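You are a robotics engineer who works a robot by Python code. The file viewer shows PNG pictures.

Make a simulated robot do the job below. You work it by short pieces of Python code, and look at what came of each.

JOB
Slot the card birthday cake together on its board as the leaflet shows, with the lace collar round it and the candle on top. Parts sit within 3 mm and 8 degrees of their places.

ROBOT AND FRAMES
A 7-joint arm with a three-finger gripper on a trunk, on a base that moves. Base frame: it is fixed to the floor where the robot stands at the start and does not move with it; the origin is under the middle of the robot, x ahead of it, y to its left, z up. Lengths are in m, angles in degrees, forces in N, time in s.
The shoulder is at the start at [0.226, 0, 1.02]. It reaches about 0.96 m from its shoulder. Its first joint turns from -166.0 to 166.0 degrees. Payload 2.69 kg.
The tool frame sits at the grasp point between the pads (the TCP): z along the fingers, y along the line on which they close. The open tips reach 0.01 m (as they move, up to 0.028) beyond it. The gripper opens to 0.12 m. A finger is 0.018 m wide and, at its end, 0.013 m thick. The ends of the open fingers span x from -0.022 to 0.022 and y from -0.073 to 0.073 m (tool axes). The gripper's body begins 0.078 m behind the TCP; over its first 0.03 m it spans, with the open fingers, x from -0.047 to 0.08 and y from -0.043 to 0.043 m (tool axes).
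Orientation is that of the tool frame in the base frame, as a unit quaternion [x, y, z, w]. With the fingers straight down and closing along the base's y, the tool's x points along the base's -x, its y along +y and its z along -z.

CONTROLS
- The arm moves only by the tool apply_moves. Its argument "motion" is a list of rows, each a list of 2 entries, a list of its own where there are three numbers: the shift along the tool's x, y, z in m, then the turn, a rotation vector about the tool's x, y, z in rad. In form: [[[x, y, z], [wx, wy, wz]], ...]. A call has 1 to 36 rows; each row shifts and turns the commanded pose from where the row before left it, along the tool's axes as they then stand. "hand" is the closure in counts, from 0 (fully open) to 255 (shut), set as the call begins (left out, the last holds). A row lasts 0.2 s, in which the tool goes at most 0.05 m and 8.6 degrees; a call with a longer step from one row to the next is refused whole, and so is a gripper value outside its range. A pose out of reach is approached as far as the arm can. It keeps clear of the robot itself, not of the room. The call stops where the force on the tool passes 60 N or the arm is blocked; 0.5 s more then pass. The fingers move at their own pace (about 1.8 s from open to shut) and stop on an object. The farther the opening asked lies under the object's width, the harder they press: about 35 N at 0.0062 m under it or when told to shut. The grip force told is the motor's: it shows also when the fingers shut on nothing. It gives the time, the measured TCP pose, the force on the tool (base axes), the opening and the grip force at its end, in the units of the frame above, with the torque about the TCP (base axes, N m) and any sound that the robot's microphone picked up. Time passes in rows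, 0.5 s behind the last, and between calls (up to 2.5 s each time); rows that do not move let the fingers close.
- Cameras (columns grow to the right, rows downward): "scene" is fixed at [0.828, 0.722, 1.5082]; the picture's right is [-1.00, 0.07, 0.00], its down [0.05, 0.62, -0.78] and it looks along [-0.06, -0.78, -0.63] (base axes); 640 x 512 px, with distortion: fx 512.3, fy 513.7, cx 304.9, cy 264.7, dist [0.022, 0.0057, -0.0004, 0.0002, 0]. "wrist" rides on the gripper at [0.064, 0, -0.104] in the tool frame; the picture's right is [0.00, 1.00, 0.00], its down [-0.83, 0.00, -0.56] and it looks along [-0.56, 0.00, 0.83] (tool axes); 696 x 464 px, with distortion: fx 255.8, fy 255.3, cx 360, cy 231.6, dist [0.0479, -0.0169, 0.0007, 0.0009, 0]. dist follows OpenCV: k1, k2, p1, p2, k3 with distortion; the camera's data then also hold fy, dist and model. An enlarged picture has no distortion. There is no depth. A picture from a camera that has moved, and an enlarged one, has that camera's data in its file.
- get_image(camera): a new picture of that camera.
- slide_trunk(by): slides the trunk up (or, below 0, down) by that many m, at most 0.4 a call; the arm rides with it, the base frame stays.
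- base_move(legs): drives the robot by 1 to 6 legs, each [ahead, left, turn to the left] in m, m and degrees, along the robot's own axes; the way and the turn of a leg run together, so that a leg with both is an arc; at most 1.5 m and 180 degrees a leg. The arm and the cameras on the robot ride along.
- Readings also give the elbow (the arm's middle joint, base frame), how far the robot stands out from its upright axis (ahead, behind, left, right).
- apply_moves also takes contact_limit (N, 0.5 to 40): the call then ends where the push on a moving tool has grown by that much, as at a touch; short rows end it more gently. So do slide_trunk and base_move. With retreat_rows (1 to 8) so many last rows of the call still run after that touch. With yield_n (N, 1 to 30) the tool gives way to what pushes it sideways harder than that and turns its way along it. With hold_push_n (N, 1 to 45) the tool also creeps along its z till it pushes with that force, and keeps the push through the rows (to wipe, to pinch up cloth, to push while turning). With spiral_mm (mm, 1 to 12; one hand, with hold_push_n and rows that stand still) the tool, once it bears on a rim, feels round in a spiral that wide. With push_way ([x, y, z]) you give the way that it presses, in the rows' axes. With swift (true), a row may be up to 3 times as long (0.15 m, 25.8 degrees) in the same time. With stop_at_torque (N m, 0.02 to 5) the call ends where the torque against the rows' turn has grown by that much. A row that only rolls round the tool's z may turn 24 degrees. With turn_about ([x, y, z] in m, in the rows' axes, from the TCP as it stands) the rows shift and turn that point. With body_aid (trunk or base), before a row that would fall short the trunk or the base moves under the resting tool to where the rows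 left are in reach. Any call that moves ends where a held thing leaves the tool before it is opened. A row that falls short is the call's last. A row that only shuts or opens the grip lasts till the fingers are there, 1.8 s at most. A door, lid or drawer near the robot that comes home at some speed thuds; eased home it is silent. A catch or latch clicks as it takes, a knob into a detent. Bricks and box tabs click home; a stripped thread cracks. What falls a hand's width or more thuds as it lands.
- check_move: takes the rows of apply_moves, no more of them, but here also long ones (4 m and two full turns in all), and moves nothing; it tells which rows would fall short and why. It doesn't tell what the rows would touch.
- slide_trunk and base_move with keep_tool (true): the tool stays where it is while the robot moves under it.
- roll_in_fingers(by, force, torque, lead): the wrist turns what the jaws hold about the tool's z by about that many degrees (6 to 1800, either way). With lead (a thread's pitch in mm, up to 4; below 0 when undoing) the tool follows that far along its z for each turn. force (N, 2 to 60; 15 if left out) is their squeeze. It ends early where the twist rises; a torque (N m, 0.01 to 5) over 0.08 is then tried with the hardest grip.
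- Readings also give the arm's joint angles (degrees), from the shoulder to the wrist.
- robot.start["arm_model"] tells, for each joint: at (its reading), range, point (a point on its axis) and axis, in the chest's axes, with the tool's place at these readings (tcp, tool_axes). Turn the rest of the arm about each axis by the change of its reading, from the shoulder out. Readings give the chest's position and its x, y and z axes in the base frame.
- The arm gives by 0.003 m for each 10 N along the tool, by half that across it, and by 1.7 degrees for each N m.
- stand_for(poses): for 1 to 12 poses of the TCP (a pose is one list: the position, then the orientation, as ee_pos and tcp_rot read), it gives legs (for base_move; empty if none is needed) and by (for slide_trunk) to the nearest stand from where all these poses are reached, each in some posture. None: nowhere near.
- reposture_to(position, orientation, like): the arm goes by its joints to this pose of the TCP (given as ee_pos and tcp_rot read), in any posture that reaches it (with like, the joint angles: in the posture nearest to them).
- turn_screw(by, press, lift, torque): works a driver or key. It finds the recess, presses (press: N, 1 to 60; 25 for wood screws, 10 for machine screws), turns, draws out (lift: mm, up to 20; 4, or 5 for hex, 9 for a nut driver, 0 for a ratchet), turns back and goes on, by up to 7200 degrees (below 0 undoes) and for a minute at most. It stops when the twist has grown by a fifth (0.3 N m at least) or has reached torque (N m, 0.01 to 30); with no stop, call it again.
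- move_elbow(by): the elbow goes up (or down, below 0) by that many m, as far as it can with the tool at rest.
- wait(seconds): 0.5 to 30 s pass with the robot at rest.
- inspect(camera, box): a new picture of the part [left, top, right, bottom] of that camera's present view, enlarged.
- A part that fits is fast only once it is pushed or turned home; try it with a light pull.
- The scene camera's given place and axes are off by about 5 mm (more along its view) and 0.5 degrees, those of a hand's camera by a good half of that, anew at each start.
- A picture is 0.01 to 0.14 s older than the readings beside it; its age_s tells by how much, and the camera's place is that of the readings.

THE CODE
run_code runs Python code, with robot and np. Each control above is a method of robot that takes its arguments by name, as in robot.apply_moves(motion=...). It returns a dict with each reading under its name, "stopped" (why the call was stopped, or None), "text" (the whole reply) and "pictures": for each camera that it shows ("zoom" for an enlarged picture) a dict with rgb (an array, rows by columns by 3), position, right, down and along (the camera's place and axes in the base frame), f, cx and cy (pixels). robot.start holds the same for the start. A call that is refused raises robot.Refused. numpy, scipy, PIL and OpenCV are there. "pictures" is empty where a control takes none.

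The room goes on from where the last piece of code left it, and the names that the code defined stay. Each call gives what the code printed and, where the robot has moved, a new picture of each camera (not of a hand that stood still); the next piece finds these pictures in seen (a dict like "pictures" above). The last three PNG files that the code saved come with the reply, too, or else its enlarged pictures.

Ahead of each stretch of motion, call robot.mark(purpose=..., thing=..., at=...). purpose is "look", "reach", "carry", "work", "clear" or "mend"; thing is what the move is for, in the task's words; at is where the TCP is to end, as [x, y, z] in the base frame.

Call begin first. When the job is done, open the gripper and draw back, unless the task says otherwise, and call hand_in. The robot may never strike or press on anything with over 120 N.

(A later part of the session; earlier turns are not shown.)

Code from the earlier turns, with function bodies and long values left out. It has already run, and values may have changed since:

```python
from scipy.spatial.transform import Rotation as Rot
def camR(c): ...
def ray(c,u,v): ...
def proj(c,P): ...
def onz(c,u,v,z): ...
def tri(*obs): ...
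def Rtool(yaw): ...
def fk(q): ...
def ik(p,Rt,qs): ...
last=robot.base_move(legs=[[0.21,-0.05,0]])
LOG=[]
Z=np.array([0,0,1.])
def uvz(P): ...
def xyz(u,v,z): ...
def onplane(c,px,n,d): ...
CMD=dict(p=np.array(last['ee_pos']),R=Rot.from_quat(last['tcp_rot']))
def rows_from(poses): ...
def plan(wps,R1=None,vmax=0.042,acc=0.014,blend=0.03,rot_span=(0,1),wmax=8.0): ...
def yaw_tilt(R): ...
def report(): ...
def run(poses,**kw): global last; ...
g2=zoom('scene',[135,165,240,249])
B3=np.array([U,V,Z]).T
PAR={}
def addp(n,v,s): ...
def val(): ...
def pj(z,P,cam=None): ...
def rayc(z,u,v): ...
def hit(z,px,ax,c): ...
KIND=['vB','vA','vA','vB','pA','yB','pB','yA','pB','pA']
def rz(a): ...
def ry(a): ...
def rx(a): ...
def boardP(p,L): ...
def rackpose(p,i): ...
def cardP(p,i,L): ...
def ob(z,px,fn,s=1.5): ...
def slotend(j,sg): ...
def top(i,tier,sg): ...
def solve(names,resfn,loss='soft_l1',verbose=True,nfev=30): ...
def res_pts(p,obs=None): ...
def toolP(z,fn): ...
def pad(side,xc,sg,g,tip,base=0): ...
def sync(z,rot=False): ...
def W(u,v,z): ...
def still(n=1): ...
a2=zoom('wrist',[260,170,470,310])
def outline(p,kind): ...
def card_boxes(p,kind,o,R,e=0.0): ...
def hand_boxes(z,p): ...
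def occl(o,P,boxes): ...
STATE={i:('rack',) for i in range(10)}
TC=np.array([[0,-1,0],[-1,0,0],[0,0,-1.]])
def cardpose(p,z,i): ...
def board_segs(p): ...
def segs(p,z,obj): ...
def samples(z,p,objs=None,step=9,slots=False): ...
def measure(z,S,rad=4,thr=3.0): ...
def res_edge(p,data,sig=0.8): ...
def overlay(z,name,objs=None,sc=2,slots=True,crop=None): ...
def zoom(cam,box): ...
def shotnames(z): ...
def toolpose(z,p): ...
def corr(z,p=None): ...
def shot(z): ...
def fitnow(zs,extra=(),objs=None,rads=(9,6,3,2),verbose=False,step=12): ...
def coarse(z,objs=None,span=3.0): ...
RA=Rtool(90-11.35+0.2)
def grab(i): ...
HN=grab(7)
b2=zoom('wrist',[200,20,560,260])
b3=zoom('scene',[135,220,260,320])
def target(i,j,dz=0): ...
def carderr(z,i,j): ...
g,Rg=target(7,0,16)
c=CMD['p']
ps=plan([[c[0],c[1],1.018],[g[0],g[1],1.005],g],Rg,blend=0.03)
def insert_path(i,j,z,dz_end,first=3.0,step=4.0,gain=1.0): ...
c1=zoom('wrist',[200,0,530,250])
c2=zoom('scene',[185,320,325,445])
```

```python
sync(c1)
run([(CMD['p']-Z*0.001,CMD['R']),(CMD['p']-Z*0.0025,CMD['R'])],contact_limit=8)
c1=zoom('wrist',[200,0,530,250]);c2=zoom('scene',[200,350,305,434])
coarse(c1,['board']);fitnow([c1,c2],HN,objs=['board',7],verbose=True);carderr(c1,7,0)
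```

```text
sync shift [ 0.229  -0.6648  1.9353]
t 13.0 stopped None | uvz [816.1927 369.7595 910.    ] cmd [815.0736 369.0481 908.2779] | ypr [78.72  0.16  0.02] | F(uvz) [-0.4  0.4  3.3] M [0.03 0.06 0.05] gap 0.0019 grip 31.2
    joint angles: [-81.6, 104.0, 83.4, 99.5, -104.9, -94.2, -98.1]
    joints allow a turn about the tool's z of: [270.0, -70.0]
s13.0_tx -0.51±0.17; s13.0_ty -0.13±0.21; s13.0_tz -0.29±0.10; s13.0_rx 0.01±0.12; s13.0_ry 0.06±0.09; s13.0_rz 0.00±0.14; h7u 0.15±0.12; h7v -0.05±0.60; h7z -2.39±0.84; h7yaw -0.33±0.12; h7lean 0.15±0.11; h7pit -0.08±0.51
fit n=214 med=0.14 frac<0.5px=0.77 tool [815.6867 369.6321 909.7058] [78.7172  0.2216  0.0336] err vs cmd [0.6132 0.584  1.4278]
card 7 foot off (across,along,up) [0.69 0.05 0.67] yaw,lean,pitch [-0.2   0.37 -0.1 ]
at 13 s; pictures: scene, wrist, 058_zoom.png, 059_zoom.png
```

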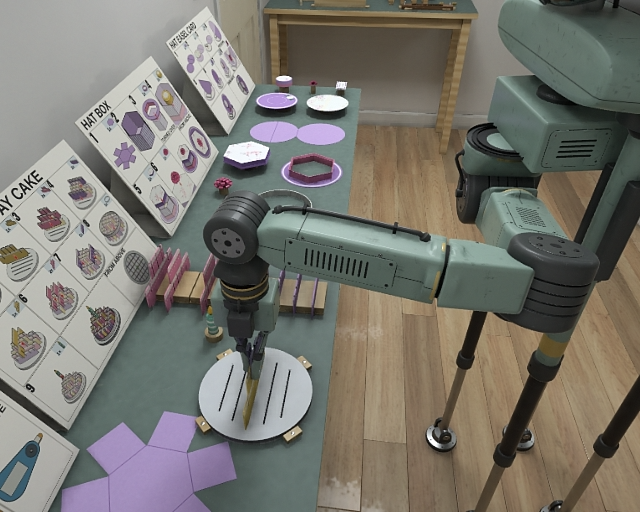

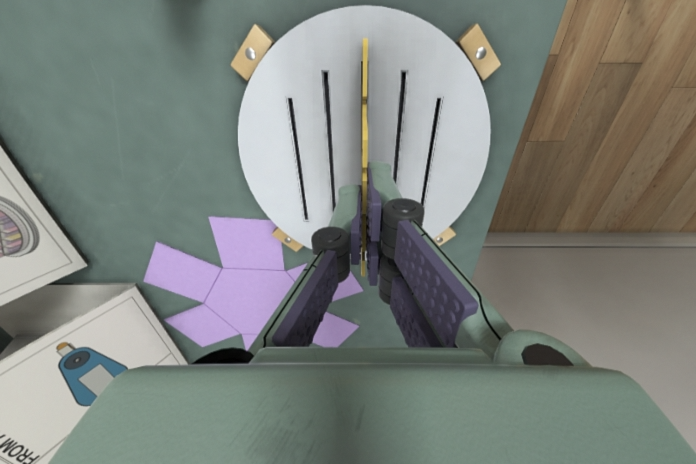

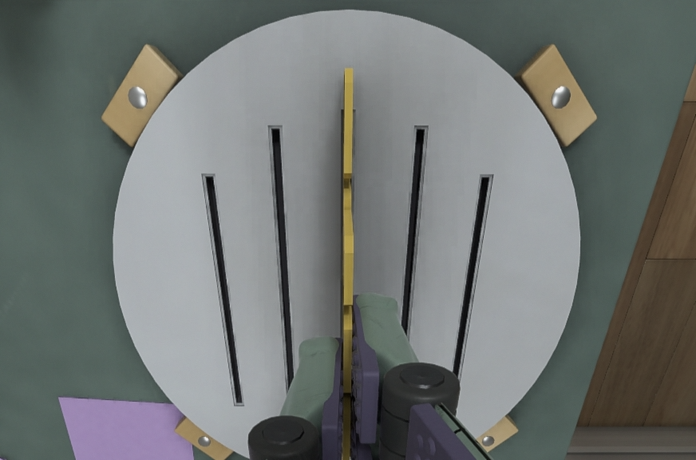

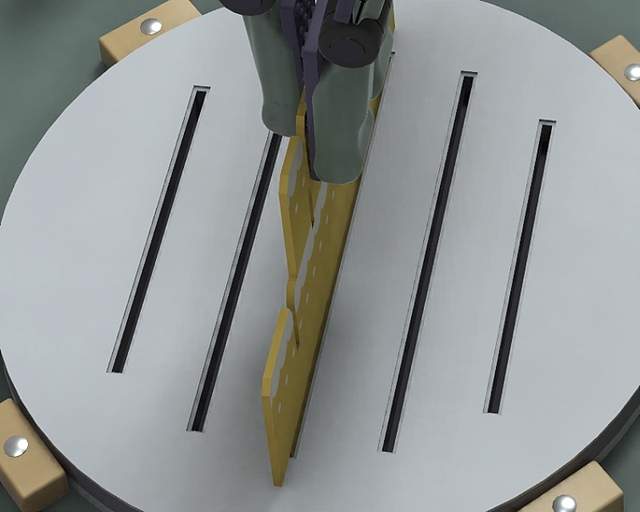

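```python
addp('bsi',2.8,0.5);addp('bsd',1.5,1.0)
def board_segs(p):
    S=[]
    for j in range(-2,3):
        L=p['sl%d'%abs(j)]-5;w=p['bsi']/2;c=j*p['pitch'];d=-p['bsd']
        S+=[[c-w,-L,d,c-w,L,d],[c+w,-L,d,c+w,L,d]]
    a=np.linspace(0,2*np.pi,121);C=np.stack([p['bR']*np.cos(a),p['bR']*np.sin(a),0*a],1)
    return np.r_[np.array(S),np.c_[C[:-1],C[1:]]]
def verts(p,kind):
    L1=p[kind[0]+'L1'];H1=p['H1'];H2=p['H2'];c=p['ch'];q=0.7071
    Vv=[(L1,0,1,0,0,-1),(L1,H1-c,1,0,q,q),(L1-c,H1,q,q,0,1)]
    if kind[0]!='v': L2=p[kind[0]+'L2'];Vv+=[(L2,H2-c,1,0,q,q),(L2-c,H2,q,q,0,1)]
    Vv=np.array(Vv,float);return np.r_[Vv,Vv*[-1,1,-1,1,-1,1]]
def segs(p,z,obj):
    if obj=='board':
        S=board_segs(p);return boardP(p,S[:,:3]),boardP(p,S[:,3:])
    S=outline(p,KIND[obj]);o,R=cardpose(p,z,obj);t=p['th']/2;n=len(S);Vv=verts(p,KIND[obj]);m=len(Vv)
    x=np.r_[np.full(n,-t),np.full(n,t)];S=np.r_[S,S]
    return o+np.r_[np.c_[x,S[:,0],S[:,1]],np.c_[np.full(m,-t),Vv[:,:2]]]@R.T,o+np.r_[np.c_[x,S[:,2],S[:,3]],np.c_[np.full(m,t),Vv[:,:2]]]@R.T
EXTRA_BOX=[]
def samples(z,p,objs=None,step=9,slots=True):
    cam=corr(z,p);o=cam[0];H,Wd=z['rgb'].shape[:2];out={}
    fixed=hand_boxes(z,p)+[(np.array([897,p['k4v']-0.5,0]),rz(p['ryaw']),np.array([-174,-39.5,800]),np.array([174,39.5,p['bz']+11]))]+EXTRA_BOX
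    bb=[(np.array([p['bu'],p['bv'],p['bz']]),np.eye(3),np.array([-70,-70,-20]),np.array([70,70,-0.3]))]
    if z.get('candle',True): fixed.append((np.array([915,257,820.]),np.eye(3),np.array([-11,-11,0]),np.array([11,11,72])))
    cb={i:card_boxes(p,KIND[i],*cardpose(p,z,i),e=0.5) for i in range(10)}
    for obj in (objs if objs is not None else ['board']+list(range(10))):
        A,Bp=segs(p,z,obj);rep=np.ones(len(A),int)
        ok=(((A-o)@cam[1])[:,2]>20)&(((Bp-o)@cam[1])[:,2]>20)
        a=pj(z,A,cam);b=pj(z,Bp,cam);ln=np.linalg.norm(b-a,axis=1);ok&=ln>5
        if obj=='board':
            ok[:10]&=np.abs((A[:10,0]-o[0])/(A[:10,2]-o[2]))<0.4
            for i in range(10):
                st=z['state'][i]
                if KIND[i][1]=='A' and st[0]!='rack':
                    co=cardpose(p,z,i)[0];j=int(round((co[0]-p['bu'])/24))
                    if co[2]<p['bz']+9 and abs(j)<3: ok[2*j+4:2*j+6]=False
            own=[]
        else:
            S=outline(p,KIND[obj]);n=len(S);co,R=cardpose(p,z,obj);lo=(o-co)@R;S=np.r_[S,S];sd=np.r_[-np.ones(n),np.ones(n)]
            fr=(lo[0]*sd-p['th']/2)/np.linalg.norm(lo)
            nrm=np.c_[S[:,3]-S[:,1],-(S[:,2]-S[:,0])];nrm/=np.linalg.norm(nrm,axis=1)[:,None]+1e-9
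            dv=lo[1:]-S[:,:2];side=(nrm*dv).sum(1)/np.linalg.norm(lo)
            wpx=side*p['th']*z['f']/np.linalg.norm(lo)
            ok[:2*n]&=np.where(S[:,4]==1,fr>0.25,((fr>0)&((wpx<0)|(wpx>3)))|((fr<=0)&(wpx>0.5)))
            ok[:2*n]&=~((wpx<0)&(fr<0.04))
            Vv=verts(p,KIND[obj]);dv=lo[1:]-Vv[:,:2];dv/=np.linalg.norm(dv,axis=1)[:,None];s1=(dv*Vv[:,2:4]).sum(1);s2=(dv*Vv[:,4:6]).sum(1)
            ok[2*n:]&=(np.maximum(s1,s2)>0.25)&~((np.minimum(s1,s2)>0)&(np.minimum(s1,s2)<0.25));rep[2*n:]=3
            own=card_boxes(p,KIND[obj],co,R,e=-0.3)+bb
            if z['state'][obj][0]=='free' and abs(co[2]-p['bz'])<2: ok[:2*n]&=~((S[:,1]<=0)&(S[:,3]<=0))
        idx=[];fr_=[]
        for k in np.where(ok)[0]:
            m=int(min(60,max(1,ln[k]//step)))
            if rep[k]>1: idx+=[k]*3;fr_+=[0.42,0.5,0.58]
            else: idx+=[k]*m;fr_+=list((np.arange(m)+0.5)/m)
        if not idx: continue
        idx=np.array(idx);f=np.array(fr_);P=A[idx]+(Bp-A)[idx]*f[:,None];px=pj(z,P,cam)
        keep=(px[:,0]>8)&(px[:,0]<Wd-8)&(px[:,1]>8)&(px[:,1]<H-8)
        keep&=~occl(o,P,fixed+[b_ for i in cb if i!=obj for b_ in cb[i]])
        if own: keep&=~occl(o,P,own)|(rep[idx]>1)
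        if z['cam']=='wrist':
            q=(P-o)@cam[1];keep&=q[:,1]/q[:,2]<0.44
        if keep.sum()==0: continue
        t=(b-a)[idx]/ln[idx,None]
        out[obj]=dict(idx=idx[keep],f=f[keep],px=px[keep],n=np.c_[-t[:,1],t[:,0]][keep])
    return out
def plan(wps,R1=None,vmax=0.042,acc=0.014,dec=0.007,blend=0.03,rot_span=(0,1),wmax=8.0):
    P=[CMD['p']]+[np.array(w,float) for w in wps]; R0=CMD['R']; R1=R0 if R1 is None else R1
    pts=[P[0]];bl=blend if np.ndim(blend) else [blend]*len(P)
    for i in range(1,len(P)-1):
        a,b,c=P[i-1],P[i],P[i+1];la,lc=np.linalg.norm(b-a),np.linalg.norm(c-b)
        s=b+(a-b)/la*min(bl[i-1],la*0.5);e=b+(c-b)/lc*min(bl[i-1],lc*0.5)
        for t in np.linspace(0,1,12): pts.append((1-t)**2*s+2*t*(1-t)*b+t*t*e)
    pts.append(P[-1]);pts=np.array(pts)
    sl=np.r_[0,np.cumsum(np.linalg.norm(np.diff(pts,axis=0),axis=1)+1e-9)];L=sl[-1]
    rv=(R0.inv()*R1).as_rotvec();ang=np.degrees(np.linalg.norm(rv))
    s=np.linspace(0,L,600);ds=s[1];Q=np.stack([np.interp(s,sl,pts[:,k]) for k in range(3)],1)
    fr=np.clip((s/L-rot_span[0])/(rot_span[1]-rot_span[0]),0,1); fr=0.5*fr+0.5*(3*fr**2-2*fr**3)
    vl=np.minimum(vmax,wmax/np.maximum(np.gradient(fr*ang,ds),1e-9))
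    for i in range(1,len(P)-1):
        a,b=sl[1+12*(i-1)],sl[12*i];d1=P[i]-P[i-1];d2=P[i+1]-P[i]
        if d1@d2/np.linalg.norm(d1)/np.linalg.norm(d2)<0.6: vl[(s>=a)&(s<=b)]=np.minimum(vl[(s>=a)&(s<=b)],0.026)
    vl[0]=min(vl.min(),acc*0.3);vl[-1]=min(vl.min(),dec*0.2)
    for i in range(1,600): vl[i]=min(vl[i],np.sqrt(vl[i-1]**2+2*acc*ds))
    for i in range(598,-1,-1): vl[i]=min(vl[i],np.sqrt(vl[i+1]**2+2*dec*ds))
    T=np.r_[0,np.cumsum(ds/((vl[1:]+vl[:-1])/2))];n=int(np.ceil(T[-1]));out=[]
    for t in np.linspace(0,T[-1],n+1)[1:]:
        si=np.interp(t,T,s)
        out.append((np.array([np.interp(si,sl,pts[:,k]) for k in range(3)]),R0*Rot.from_rotvec(rv*np.interp(si,s,fr))))
    return out
def setfree(i,j,dz=0):
    k='f%d'%i;addp(k+'u',j*24,0.7);addp(k+'v',0,0.7);addp(k+'z',dz,0.5 if dz==0 else 5);addp(k+'yaw',0,0.4);addp(k+'lean',0,3);addp(k+'pit',0,0.5 if dz==0 else 2);STATE[i]=('free',k)
def FN(i): return ['f%d'%i+a for a in ('u','v','z','yaw','lean','pit')]
BN=['bu','bv','byaw']
NAME={'y':'yellow','p':'pink','v':'purple'}
def nm(i): return NAME[KIND[i][0]]+' card with slots '+('on top' if KIND[i][1]=='A' else 'below')
c=CMD['p'].copy()
robot.mark(purpose='clear',thing=nm(7),at=list(c))
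run(still(1),hand=226);setfree(7,0)
p=val();g=W(p['k9u'],p['k9v'],909.6)
robot.mark(purpose='reach',thing=nm(9),at=list(g))
ps=plan([[c[0],c[1],0.968],[g[0],g[1],0.968],g],RA,blend=0.025)
print(len(ps),robot.check_move(motion=rows_from(ps))['text'])
run(ps)
b1=zoom('wrist',[280,20,640,260]);coarse(b1);fitnow([b1]);print(p['k9u'],p['k9v'])
c2=zoom('scene',[185,330,325,445])
def fitscene(zs,names,objs,rads=(12,8,4,2),verbose=True):
    for rad in rads:
        data=[(z,measure(z,samples(z,val(),objs,step=10),rad)) for z in zs]
        solve(names,lambda p:res_edge(p,data,max(0.8,rad/3)),loss='cauchy',verbose=verbose and rad==rads[-1],nfev=8)
    r=res_edge(val(),data,1);print('fit n=%d med=%.2f frac<0.5px=%.2f'%(len(r),np.median(np.abs(r)),(np.abs(r)<0.5).mean()));return data
fitscene([c2],BN+FN(7)+['bsi','bsd'],['board',7]);overlay(c2,'o2')
```

```text
t 13.6 stopped None | uvz [816.1737 368.8377 910.    ] cmd [815.0736 369.0481 908.2779] | ypr [78.72  0.07  0.09] | F(uvz) [ 0.5 -0.1 -0.5] M [-0.02 -0.02 -0.05] gap 0.0139 grip 0.0
    mean force: [-0.09, 0.51, 1.2]
    joint angles: [-81.7, 103.9, 83.4, 99.6, -104.8, -94.1, -98.1]
    joints allow a turn about the tool's z of: [270.0, -70.0]
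16 every row is in reach
t 17.3 stopped None | uvz [1051.4963  140.5858  910.4   ] cmd [1050.7562  139.3794  909.6   ] | ypr [78.72  0.07  0.09] | F(uvz) [ 1.2 -0.3 -0.1] M [0.03 0.02 0.02] gap 0.0139 grip 0.0
    joint angles: [-33.6, 105.4, 92.1, 68.8, -105.0, -93.7, -114.3]
    joints allow a turn about the tool's z of: [280.0, -60.0]
fit n=235 med=0.09 frac<0.5px=0.93 tool [1050.3658  138.9934  910.035 ] [78.6408  0.0155  0.1473] err vs cmd [-0.3904 -0.386   0.435 ]
1050.7561867498982 139.37942280867213
bu 815.24±0.04; bv 369.39±0.04; byaw -0.15±0.04; f7u 0.30±0.13; f7v -0.19±0.34; f7z 0.13±0.43; f7yaw 0.00±0.06; f7lean 0.05±0.10; f7pit 0.05±0.17; bsi 2.69±0.04; bsd 0.97±0.18
fit n=384 med=0.04 frac<0.5px=0.99
at 17 s; pictures: scene, wrist, o2.png
```

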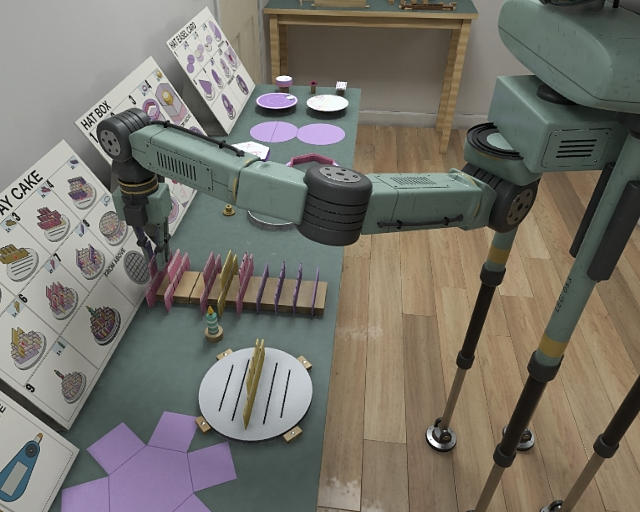

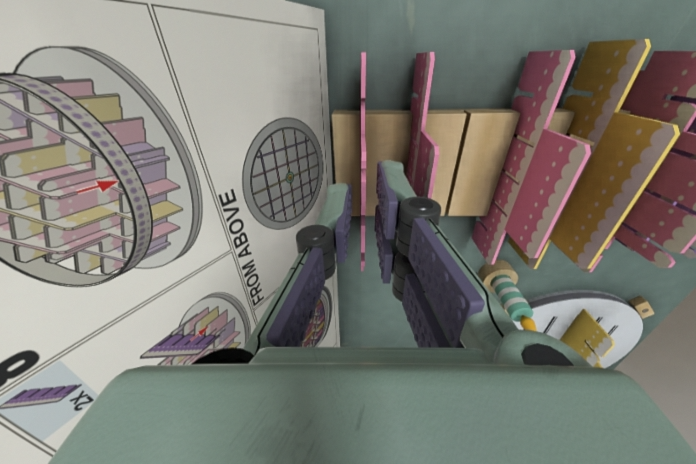

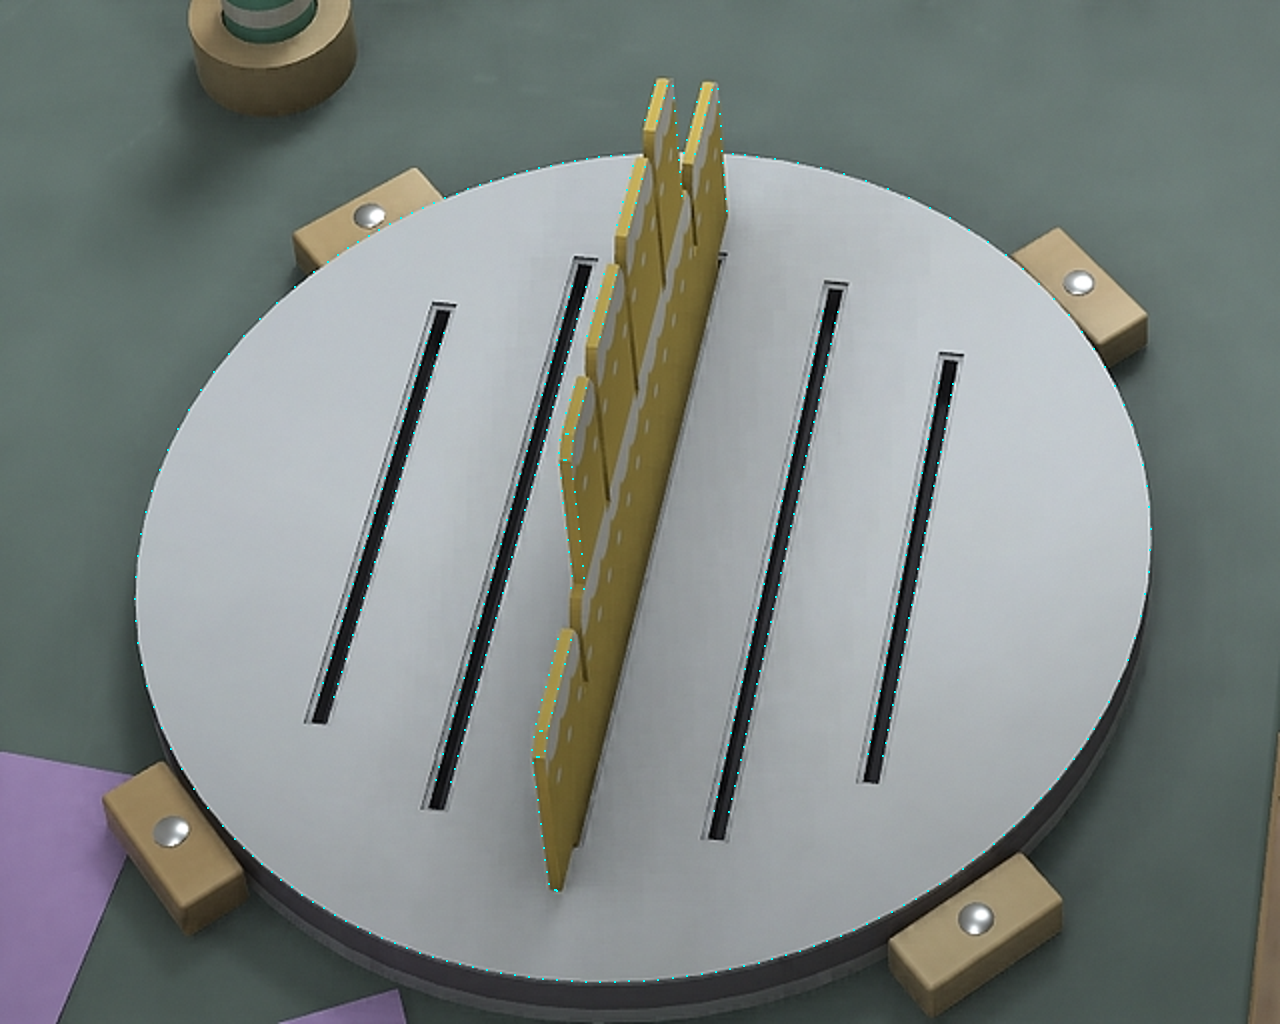

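```python
def grab(i):
    p=val();k='h%d'%i
    zl=[z for z in LOG if z['cam']=='wrist'][-1];e,R=toolpose(zl,p);o,Rc=cardpose(p,zl,i);Ht=p['H1'] if KIND[i][0]=='v' else p['H2']
    run(still(1),hand=255)
    t=(R@TC).T@(o+Rc@np.array([0,0,Ht])-e);pit=Rot.from_matrix((R@TC).T@Rc).as_euler('ZYX',degrees=True)[2]
    addp(k+'u',-0.1,0.3);addp(k+'v',t[1],0.3);addp(k+'z',t[2],0.3);addp(k+'yaw',-0.13,0.3);addp(k+'lean',0,0.4);addp(k+'pit',pit,0.2)
    STATE[i]=('hand',k);return [k+a for a in ('u','v','z','yaw','lean','pit')]
def placed(): return [i for i in range(10) if STATE[i][0]=='free']
def look_board(i,j,sbox=[185,320,325,445],wbox=[200,0,530,250],ov=False):
    global c1,c2
    c1=zoom('wrist',wbox);c2=zoom('scene',sbox);objs=['board']+placed()
    coarse(c1,objs);fitnow([c1,c2],HN+BN,objs=objs+[i],verbose=True);d=carderr(c1,i,j)
    if ov: overlay(c1,'o1');overlay(c2,'o2')
    return d
def carry(i,j,dz,z1,z2,**kw):
    g,Rg=target(i,j,dz);c=CMD['p']
    robot.mark(purpose='carry',thing=nm(i),at=list(target(i,j)[0]))
    ps=plan([[c[0],c[1],z1],[g[0],g[1],z2],g],Rg,**kw)
    t=robot.check_move(motion=rows_from(ps))['text'];print(len(ps),t);assert 'every row is in reach' in t
    run(ps)
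HN=grab(9)
assert 0.001<last['finger_gap']<0.003
carry(9,1,15,1.018,1.005)
look_board(9,1)
```

```text
t 18.2 stopped None | uvz [1051.4963  140.5858  910.2   ] cmd [1050.7562  139.3794  909.6   ] | ypr [78.72  0.07  0.09] | F(uvz) [ 0.8 -0.5  0.7] M [ 0.01 -0.01 -0.02] gap 0.0021 grip 31.4
    mean force: [0.15, -0.17, 0.05]
    joint angles: [-33.6, 105.3, 92.1, 68.8, -105.0, -93.7, -114.3]
    joints allow a turn about the tool's z of: [280.0, -60.0]
18 every row is in reach
t 22.3 stopped None | uvz [840.7664 369.2864 923.9   ] cmd [839.3548 368.9357 925.0771] | ypr [78.72  0.07  0.09] | F(uvz) [-0.1  0.1 -0.1] M [-0.04 -0.01 -0.01] gap 0.0021 grip 31.3
    joint angles: [-77.5, 105.1, 83.2, 94.5, -105.6, -95.4, -97.4]
    joints allow a turn about the tool's z of: [270.0, -70.0]
s22.3_tx -0.42±0.09; s22.3_ty 0.23±0.10; s22.3_tz 1.01±0.09; s22.3_rx 0.04±0.05; s22.3_ry -0.04±0.04; s22.3_rz -0.12±0.06; h9u 0.16±0.10; h9v 0.38±0.06; h9z -3.13±0.15; h9yaw -0.11±0.07; h9lean 0.48±0.10; h9pit 0.01±0.11; bu 815.23±0.02; bv 369.42±0.04; byaw -0.17±0.04
fit n=594 med=0.08 frac<0.5px=0.96 tool [840.3418 369.5185 924.9057] [78.6001  0.0255  0.1199] err vs cmd [ 0.987   0.5828 -0.1714]
card 9 foot off (across,along,up) [ 0.56  0.72 15.13] yaw,lean,pitch [0.01 0.53 0.12]
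at 22 s; pictures: scene, wrist, 070_zoom.png, 071_zoom.png
```

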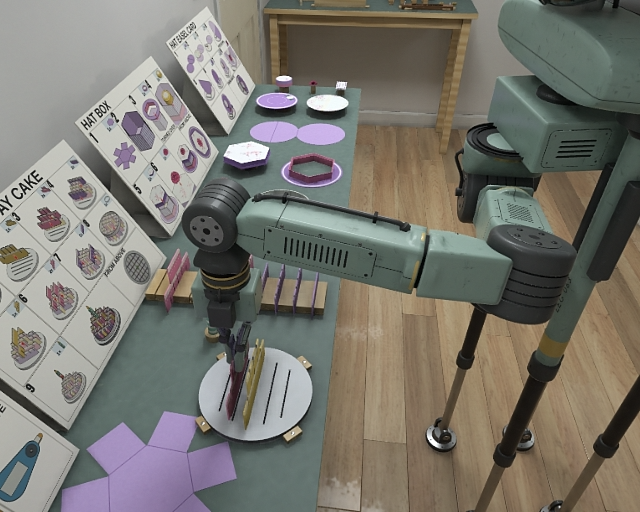

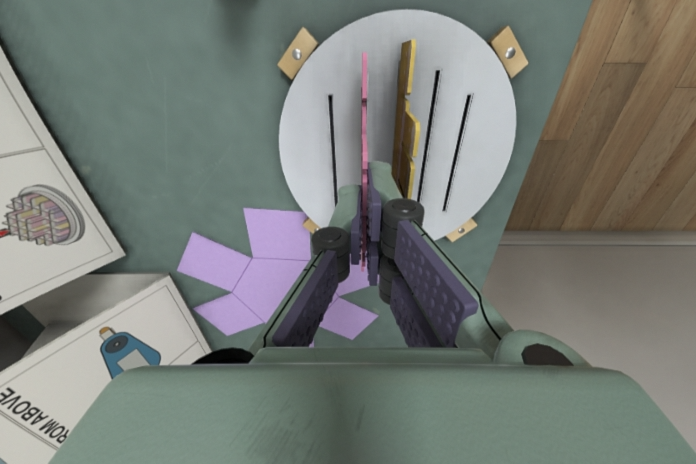

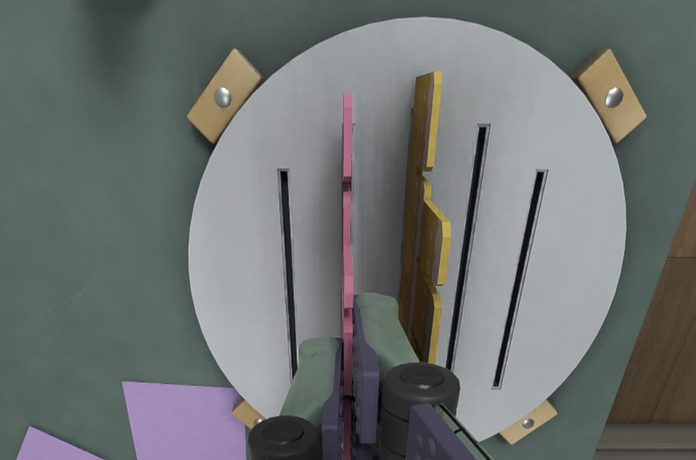

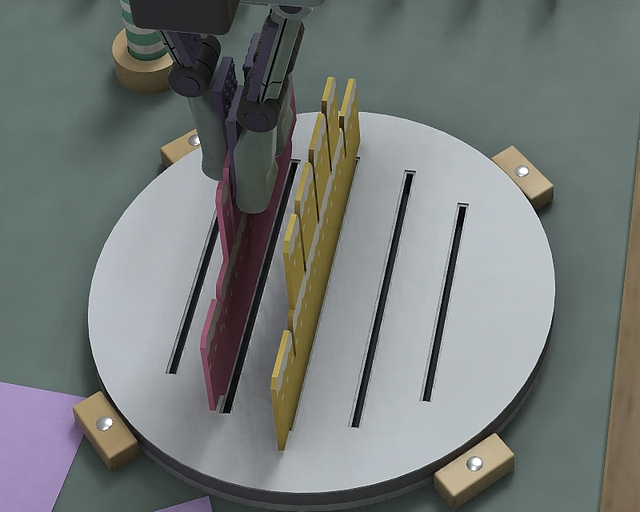

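```python
def insert_path(i,j,z,dz_end,first=3.0,step=4.0,gain=0.75):
    p=val();e,R=toolpose(z,p);err=B3@e/1000-CMD['p'];err[2]=0
    dR=Rot.from_rotvec((CMD['R']*Rot.from_matrix(B3@R).inv()).as_rotvec()*gain)
    d=carderr(z,i,j);L=d[2]-first-dz_end;n=max(1,int(np.ceil(L/step)));out=[]
    for dz in np.linspace(d[2]-first,dz_end,n+1):
        g,Rg=target(i,j,dz);out.append((g-err*gain,dR*Rg))
    return out
robot.mark(purpose='work',thing=nm(9),at=list(target(9,1)[0]))
run(insert_path(9,1,c1,-1.2),contact_limit=10)
look_board(9,1)
```

```text
card 9 foot off (across,along,up) [ 0.56  0.72 15.13] yaw,lean,pitch [0.01 0.53 0.12]
t 23.6 stopped None | uvz [839.9427 369.325  910.5   ] cmd [838.3222 368.5294 908.5736] | ypr [78.8  -0.41  0.04] | F(uvz) [ 0.3 -0.9  2.2] M [ 0.05  0.01 -0.02] gap 0.0021 grip 31.3
    joint angles: [-78.1, 103.7, 83.9, 95.9, -104.1, -94.1, -97.9]
    joints allow a turn about the tool's z of: [270.0, -70.0]
s23.6_tx -0.70±0.08; s23.6_ty 0.00±0.08; s23.6_tz -0.61±0.09; s23.6_rx -0.05±0.05; s23.6_ry -0.08±0.04; s23.6_rz -0.15±0.07; h9u -0.04±0.09; h9v 0.40±0.06; h9z -3.07±0.15; h9yaw -0.14±0.07; h9lean 0.08±0.13; h9pit -0.11±0.11; bu 815.49±0.02; bv 369.43±0.04; byaw -0.14±0.04
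fit n=525 med=0.08 frac<0.5px=0.97 tool [839.2468 369.326  909.8869] [78.6596 -0.4771 -0.0289] err vs cmd [0.9246 0.7966 1.3133]
card 9 foot off (across,along,up) [0.23 0.3  0.17] yaw,lean,pitch [ 0.01 -0.39 -0.05]
at 24 s; pictures: scene, wrist, 074_zoom.png, 075_zoom.png
```

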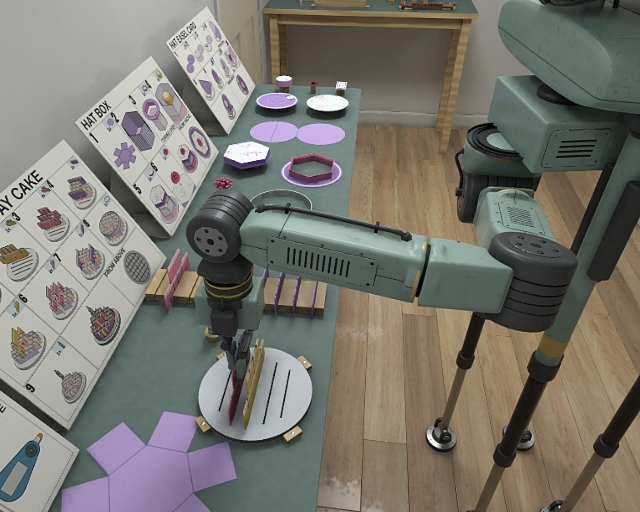

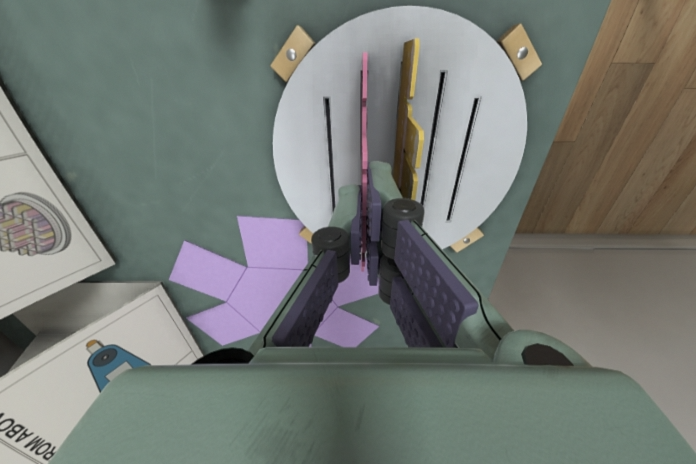

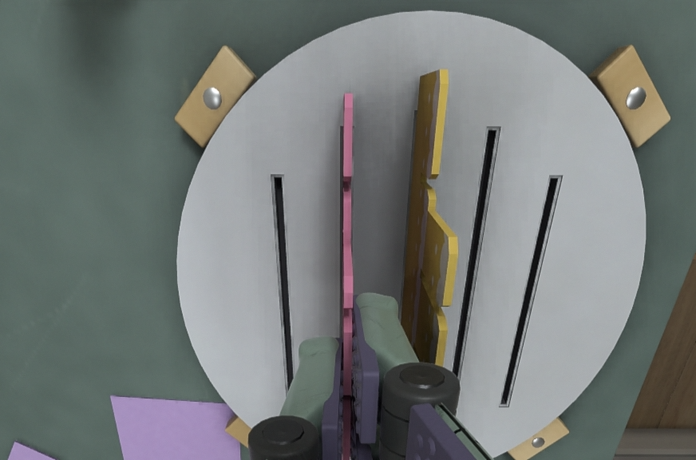

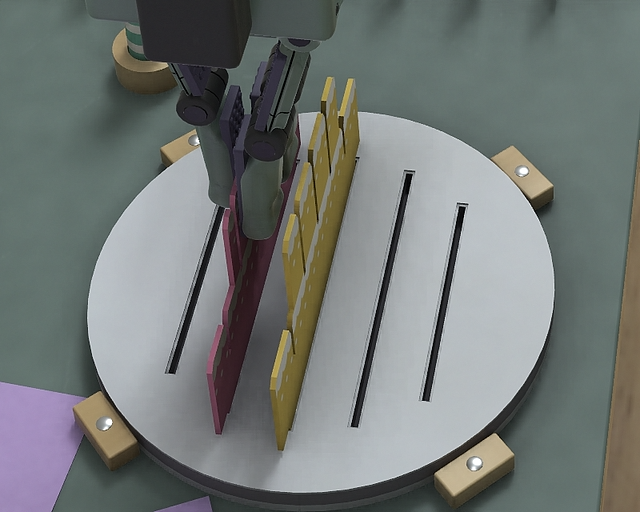

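```python
def release_and_reach(i,j,nxt,zg,ztrav=0.968,hand=226,dv=0,dz=0,bias=(0,0),**kw):
    global b1,c2
    c=CMD['p'].copy()
    robot.mark(purpose='clear',thing=nm(i),at=list(c))
    run(still(1),hand=hand);setfree(i,j,dz)
    p=val();g=W(p['k%du'%nxt]-bias[0],p['k%dv'%nxt]+dv-bias[1],zg)
    robot.mark(purpose='reach',thing=nm(nxt),at=list(g))
    ps=plan([[c[0],c[1],ztrav],[g[0],g[1],ztrav],g],RA,blend=0.025,**kw)
    t=robot.check_move(motion=rows_from(ps))['text'];print(len(ps),t);assert 'every row is in reach' in t
    run(ps)
    b1=zoom('wrist',[190,20,550,260]);coarse(b1);fitnow([b1]);print('card at',p['k%du'%nxt],p['k%dv'%nxt])
def check_cake(box=[185,330,325,445]):
    global c2
    c2=zoom('scene',box);fitscene([c2],BN+sum([FN(i) for i in placed()],[]),['board']+placed(),verbose=False)
    p=val();print('board',[round(p[n],2) for n in BN])
    for i in placed(): print(i,KIND[i],[float(round(p[n],2)) for n in FN(i)])
release_and_reach(9,1,4,909.6);check_cake()
```

```text
t 24.1 stopped None | uvz [840.0794 370.1684 908.5   ] cmd [838.3222 368.5294 908.5736] | ypr [78.8  -0.41  0.04] | F(uvz) [ 0.  -0.2 -0.2] M [0.02 0.01 0.02] gap 0.0138 grip 0.0
    mean force: [-0.18, -0.12, 0.99]
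    joint angles: [-78.0, 103.6, 84.1, 95.8, -104.0, -94.0, -97.9]
    joints allow a turn about the tool's z of: [270.0, -70.0]
14 every row is in reach
t 27.2 stopped None | uvz [880.1685 141.4858 911.1   ] cmd [880.6652 139.4167 909.6   ] | ypr [78.72  0.09 -0.07] | F(uvz) [-0.3  0.   0.1] M [-0.01  0.02  0.02] gap 0.0138 grip 0.0
    joint angles: [-59.4, 106.0, 81.9, 109.7, -107.9, -92.0, -130.6]
    joints allow a turn about the tool's z of: [300.0, -40.0]
fit n=295 med=0.08 frac<0.5px=0.94 tool [879.9025 140.5958 911.123 ] [78.6866  0.1207 -0.0548] err vs cmd [-0.7626  1.1791  1.523 ]
card at 880.6651577588793 139.41672650633834
fit n=404 med=0.05 frac<0.5px=0.99
board [np.float64(815.49), np.float64(369.39), np.float64(-0.15)]
7 yA [0.32, -0.24, 0.14, -0.01, 0.03, -0.0]
9 pA [24.32, 0.26, -0.09, 0.02, -0.01, -0.05]
at 27 s; pictures: scene, wrist, 080_zoom.png, 081_zoom.png
```

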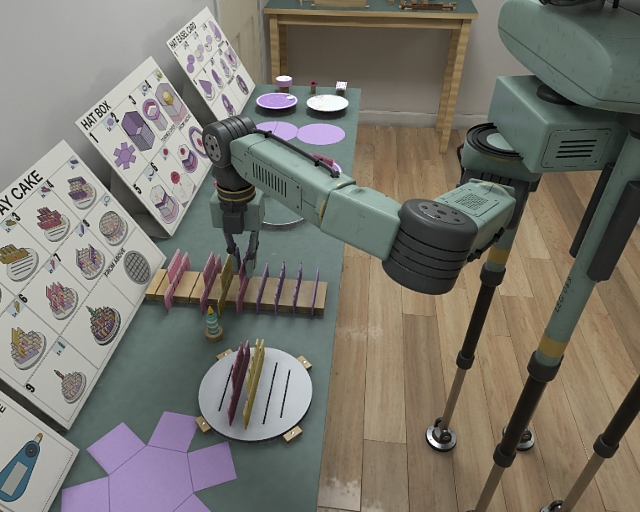

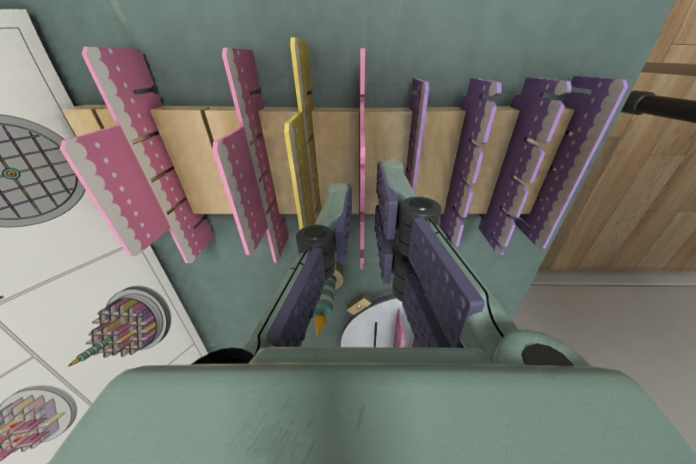

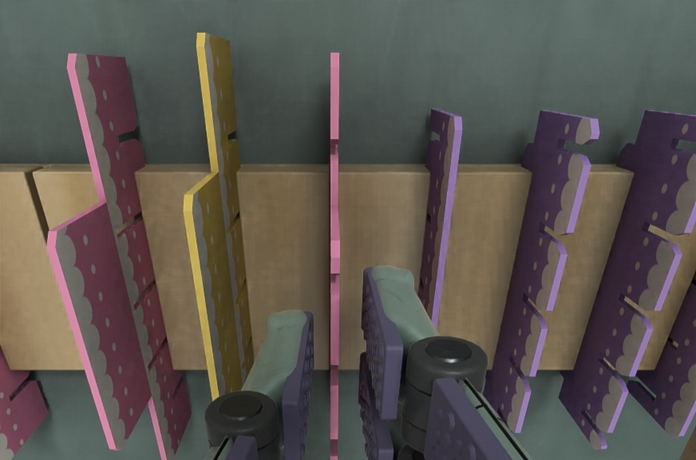

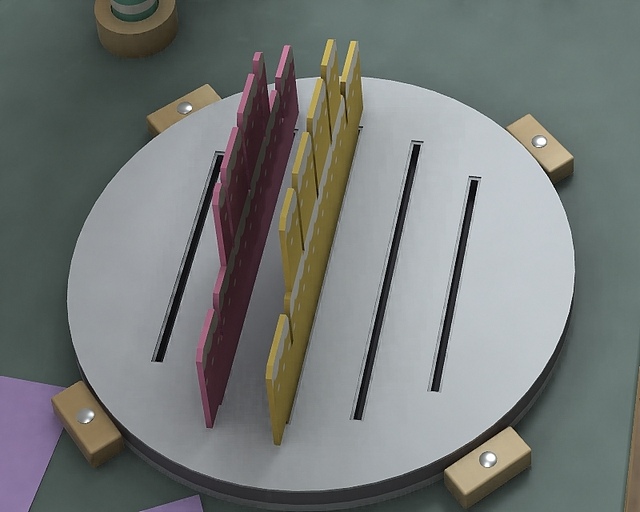

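```python
def grab(i):
    k='h%d'%i
    run(still(1),hand=255)
    assert 0.001<last['finger_gap']<0.003
    zl=zoom('wrist',[150,20,600,320]);others=[m for m in range(10) if STATE[m][0]=='rack' and m!=i and abs(m-i)<=4]
    if len(others)<2: others=others+[i,'board']+placed()
    coarse(zl,others);fitnow([zl],objs=others)
    p=val();e,R=toolpose(zl,p);o,Rc=cardpose(p,zl,i);Ht=p['H1'] if KIND[i][0]=='v' else p['H2']
    t=(R@TC).T@(o+Rc@np.array([0,0,Ht])-e);pit=Rot.from_matrix((R@TC).T@Rc).as_euler('ZYX',degrees=True)[2];print('in hand',t,pit)
    addp(k+'u',-0.05,0.3);addp(k+'v',t[1],0.4);addp(k+'z',t[2],0.4);addp(k+'yaw',-0.13,0.3);addp(k+'lean',0.1,0.5);addp(k+'pit',pit,0.3)
    STATE[i]=('hand',k);return [k+a for a in ('u','v','z','yaw','lean','pit')]
def carry(i,j,dz,z1,z2,bias=(0.6,0.6),**kw):
    g,Rg=target(i,j,dz);c=CMD['p'];g=g-W(bias[0],bias[1],0)
    robot.mark(purpose='carry',thing=nm(i),at=list(target(i,j)[0]))
    ps=plan([[c[0],c[1],z1],[g[0],g[1],z2],g],Rg,**kw)
    t=robot.check_move(motion=rows_from(ps))['text'];print(len(ps),t);assert 'every row is in reach' in t
    run(ps)
HN=grab(4)
carry(4,-1,15,1.018,1.02,blend=0.025)
look_board(4,-1)
```

```text
t 28.2 stopped None | uvz [880.3646 141.5251 911.1   ] cmd [880.6652 139.4167 909.6   ] | ypr [78.72  0.02 -0.16] | F(uvz) [ 1.1  0.4 -0.5] M [ 0.04 -0.04  0.03] gap 0.0022 grip 30.6
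    mean force: [0.49, -0.05, -0.11]
    joint angles: [-59.5, 106.0, 81.9, 109.8, -107.9, -91.9, -130.7]
    joints allow a turn about the tool's z of: [300.0, -40.0]
fit n=203 med=0.07 frac<0.5px=0.93 tool [880.1057 140.675  911.0559] [78.7184  0.0457 -0.1047] err vs cmd [-0.5594  1.2583  1.4559]
in hand [ 0.5863 -1.2503 -4.4579] 0.11166694215882123
17 every row is in reach
t 32.1 stopped None | uvz [792.3633 371.6059 927.3   ] cmd [790.915  370.1149 926.0982] | ypr [78.72  0.09 -0.07] | F(uvz) [ 0.2  0.5 -0.1] M [0.01 0.02 0.01] gap 0.0022 grip 30.8
    joint angles: [-85.0, 103.0, 79.4, 101.9, -105.2, -97.5, -98.0]
    joints allow a turn about the tool's z of: [270.0, -70.0]
s32.1_tx 0.07±0.06; s32.1_ty -0.12±0.09; s32.1_tz -0.74±0.09; s32.1_rx -0.04±0.05; s32.1_ry 0.05±0.03; s32.1_rz -0.09±0.06; h4u -0.01±0.07; h4v -1.26±0.07; h4z -4.31±0.16; h4yaw -0.10±0.07; h4lean 0.36±0.11; h4pit 0.19±0.12; bu 815.48±0.02; bv 369.43±0.04; byaw -0.16±0.04
fit n=547 med=0.10 frac<0.5px=0.93 tool [792.4317 371.4878 926.5601] [78.629   0.1476 -0.0973] err vs cmd [1.5167 1.3729 0.4618]
card 4 foot off (across,along,up) [ 0.3   0.82 15.61] yaw,lean,pitch [0.04 0.49 0.07]
at 32 s; pictures: scene, wrist, 084_zoom.png, 087_zoom.png, 088_zoom.png
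```

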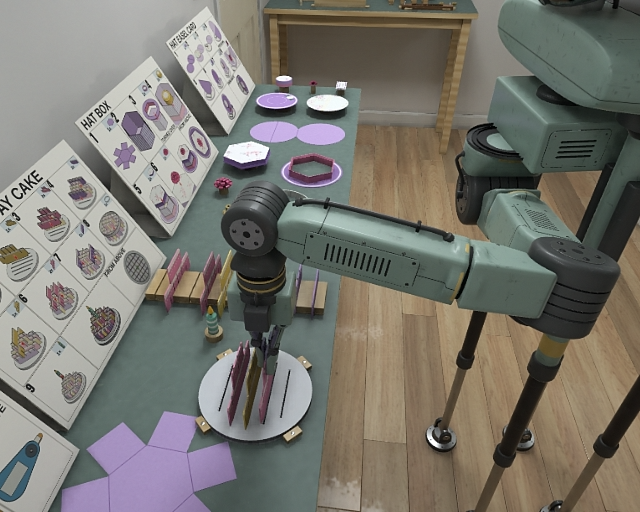

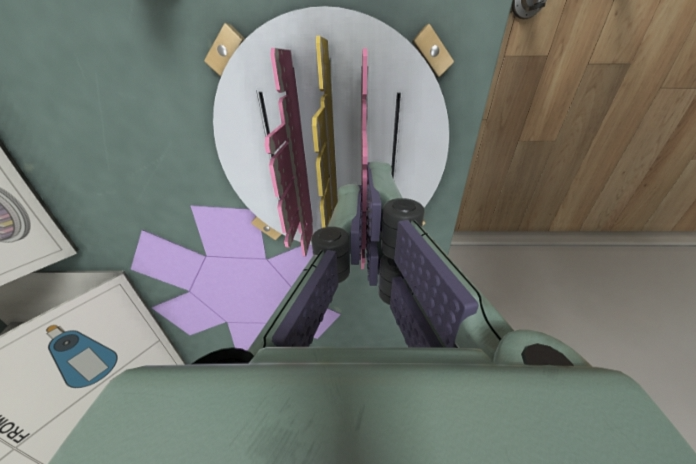

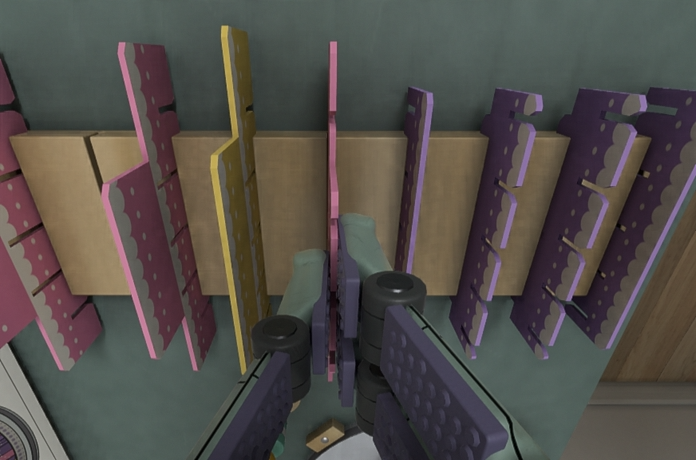

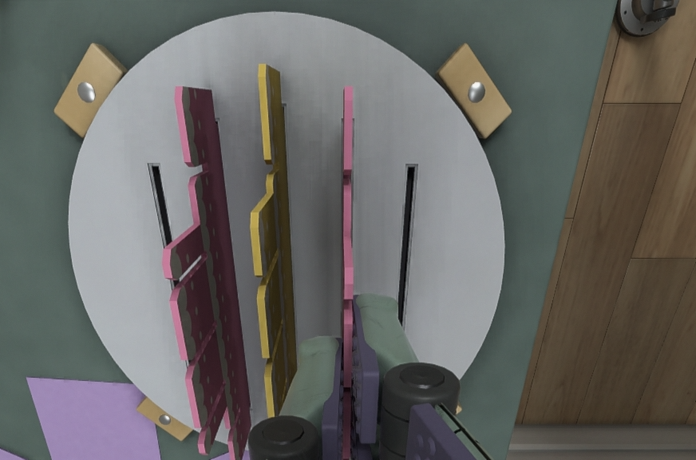

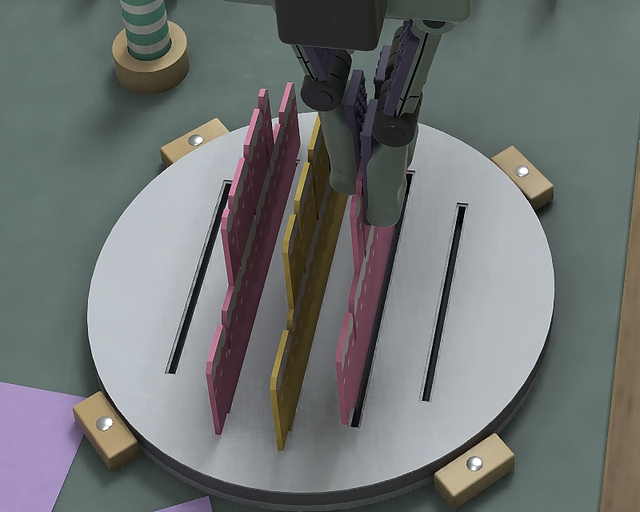

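```python
robot.mark(purpose='work',thing=nm(4),at=list(target(4,-1)[0]))
PAR['h4lean'][0]=0.25
run(insert_path(4,-1,c1,-1.2,gain=0.85),contact_limit=10)
look_board(4,-1)
g3=zoom('scene',[228,330,304,391])
def intool(z,px,ax,c):
    o,d=rayc(z,*px);e,R=toolpose(z,val());o=R.T@(o-e);d=R.T@d;return o+d*(c-o[ax])/d[ax]
for px in ((361,329),(337,329),(386,329),(361,351)): print('g2 finger knuckle',intool(g2,px,0,-23.5))
for px in ((219,293),(195,293),(244,293)): print('g2 thumb knuckle',intool(g2,px,0,-10.5))
for px in ((557,110),(624,135),(488,135),(555,85)): print('a2 finger knuckle',intool(a2,px,0,23.5))
for px in ((158,205),(97,228),(222,228)): print('a2 thumb knuckle',intool(a2,px,0,10.5))
```

```text
card 4 foot off (across,along,up) [ 0.45  0.82 15.61] yaw,lean,pitch [0.04 0.38 0.07]
t 33.4 stopped None | uvz [790.9327 370.0948 912.2   ] cmd [790.171  369.5978 909.7514] | ypr [78.64 -0.39 -0.12] | F(uvz) [1.1 0.  1.7] M [ 0.06 -0.05 -0.01] gap 0.0022 grip 31.0
    joint angles: [-85.6, 101.6, 80.3, 103.4, -103.6, -96.2, -98.5]
    joints allow a turn about the tool's z of: [270.0, -70.0]
s33.4_tx 0.52±0.06; s33.4_ty 0.27±0.08; s33.4_tz -1.11±0.08; s33.4_rx -0.04±0.04; s33.4_ry 0.02±0.03; s33.4_rz -0.01±0.06; h4u -0.12±0.09; h4v -1.23±0.06; h4z -4.33±0.16; h4yaw -0.13±0.06; h4lean 0.04±0.13; h4pit 0.05±0.12; bu 815.52±0.03; bv 369.41±0.04; byaw -0.15±0.05
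fit n=485 med=0.08 frac<0.5px=0.97 tool [791.453  370.3681 911.091 ] [78.6358 -0.3626 -0.1555] err vs cmd [1.282  0.7703 1.3396]
card 4 foot off (across,along,up) [ 0.32 -0.38  0.12] yaw,lean,pitch [ 0.   -0.35 -0.03]
g2 finger knuckle [-23.5     24.3855 -25.2487]
g2 finger knuckle [-23.5     17.2405 -24.7088]
g2 finger knuckle [-23.5     31.8106 -25.8097]
g2 finger knuckle [-23.5     23.2815 -17.604 ]
g2 thumb knuckle [-10.5    -21.8503 -25.6634]
g2 thumb knuckle [-10.5    -29.1575 -25.1258]
g2 thumb knuckle [-10.5    -14.2567 -26.2221]
a2 finger knuckle [ 23.5     23.1778 -24.0534]
a2 finger knuckle [ 23.5     29.0077 -29.7477]
a2 finger knuckle [ 23.5     14.6093 -29.7566]
a2 finger knuckle [ 23.5     24.3479 -17.7149]
a2 thumb knuckle [ 10.5    -22.8566 -23.7325]
a2 thumb knuckle [ 10.5    -29.0917 -28.5018]
a2 thumb knuckle [ 10.5    -14.631  -28.4939]
at 33 s; pictures: scene, wrist, 091_zoom.png, 092_zoom.png, 093_zoom.png
```

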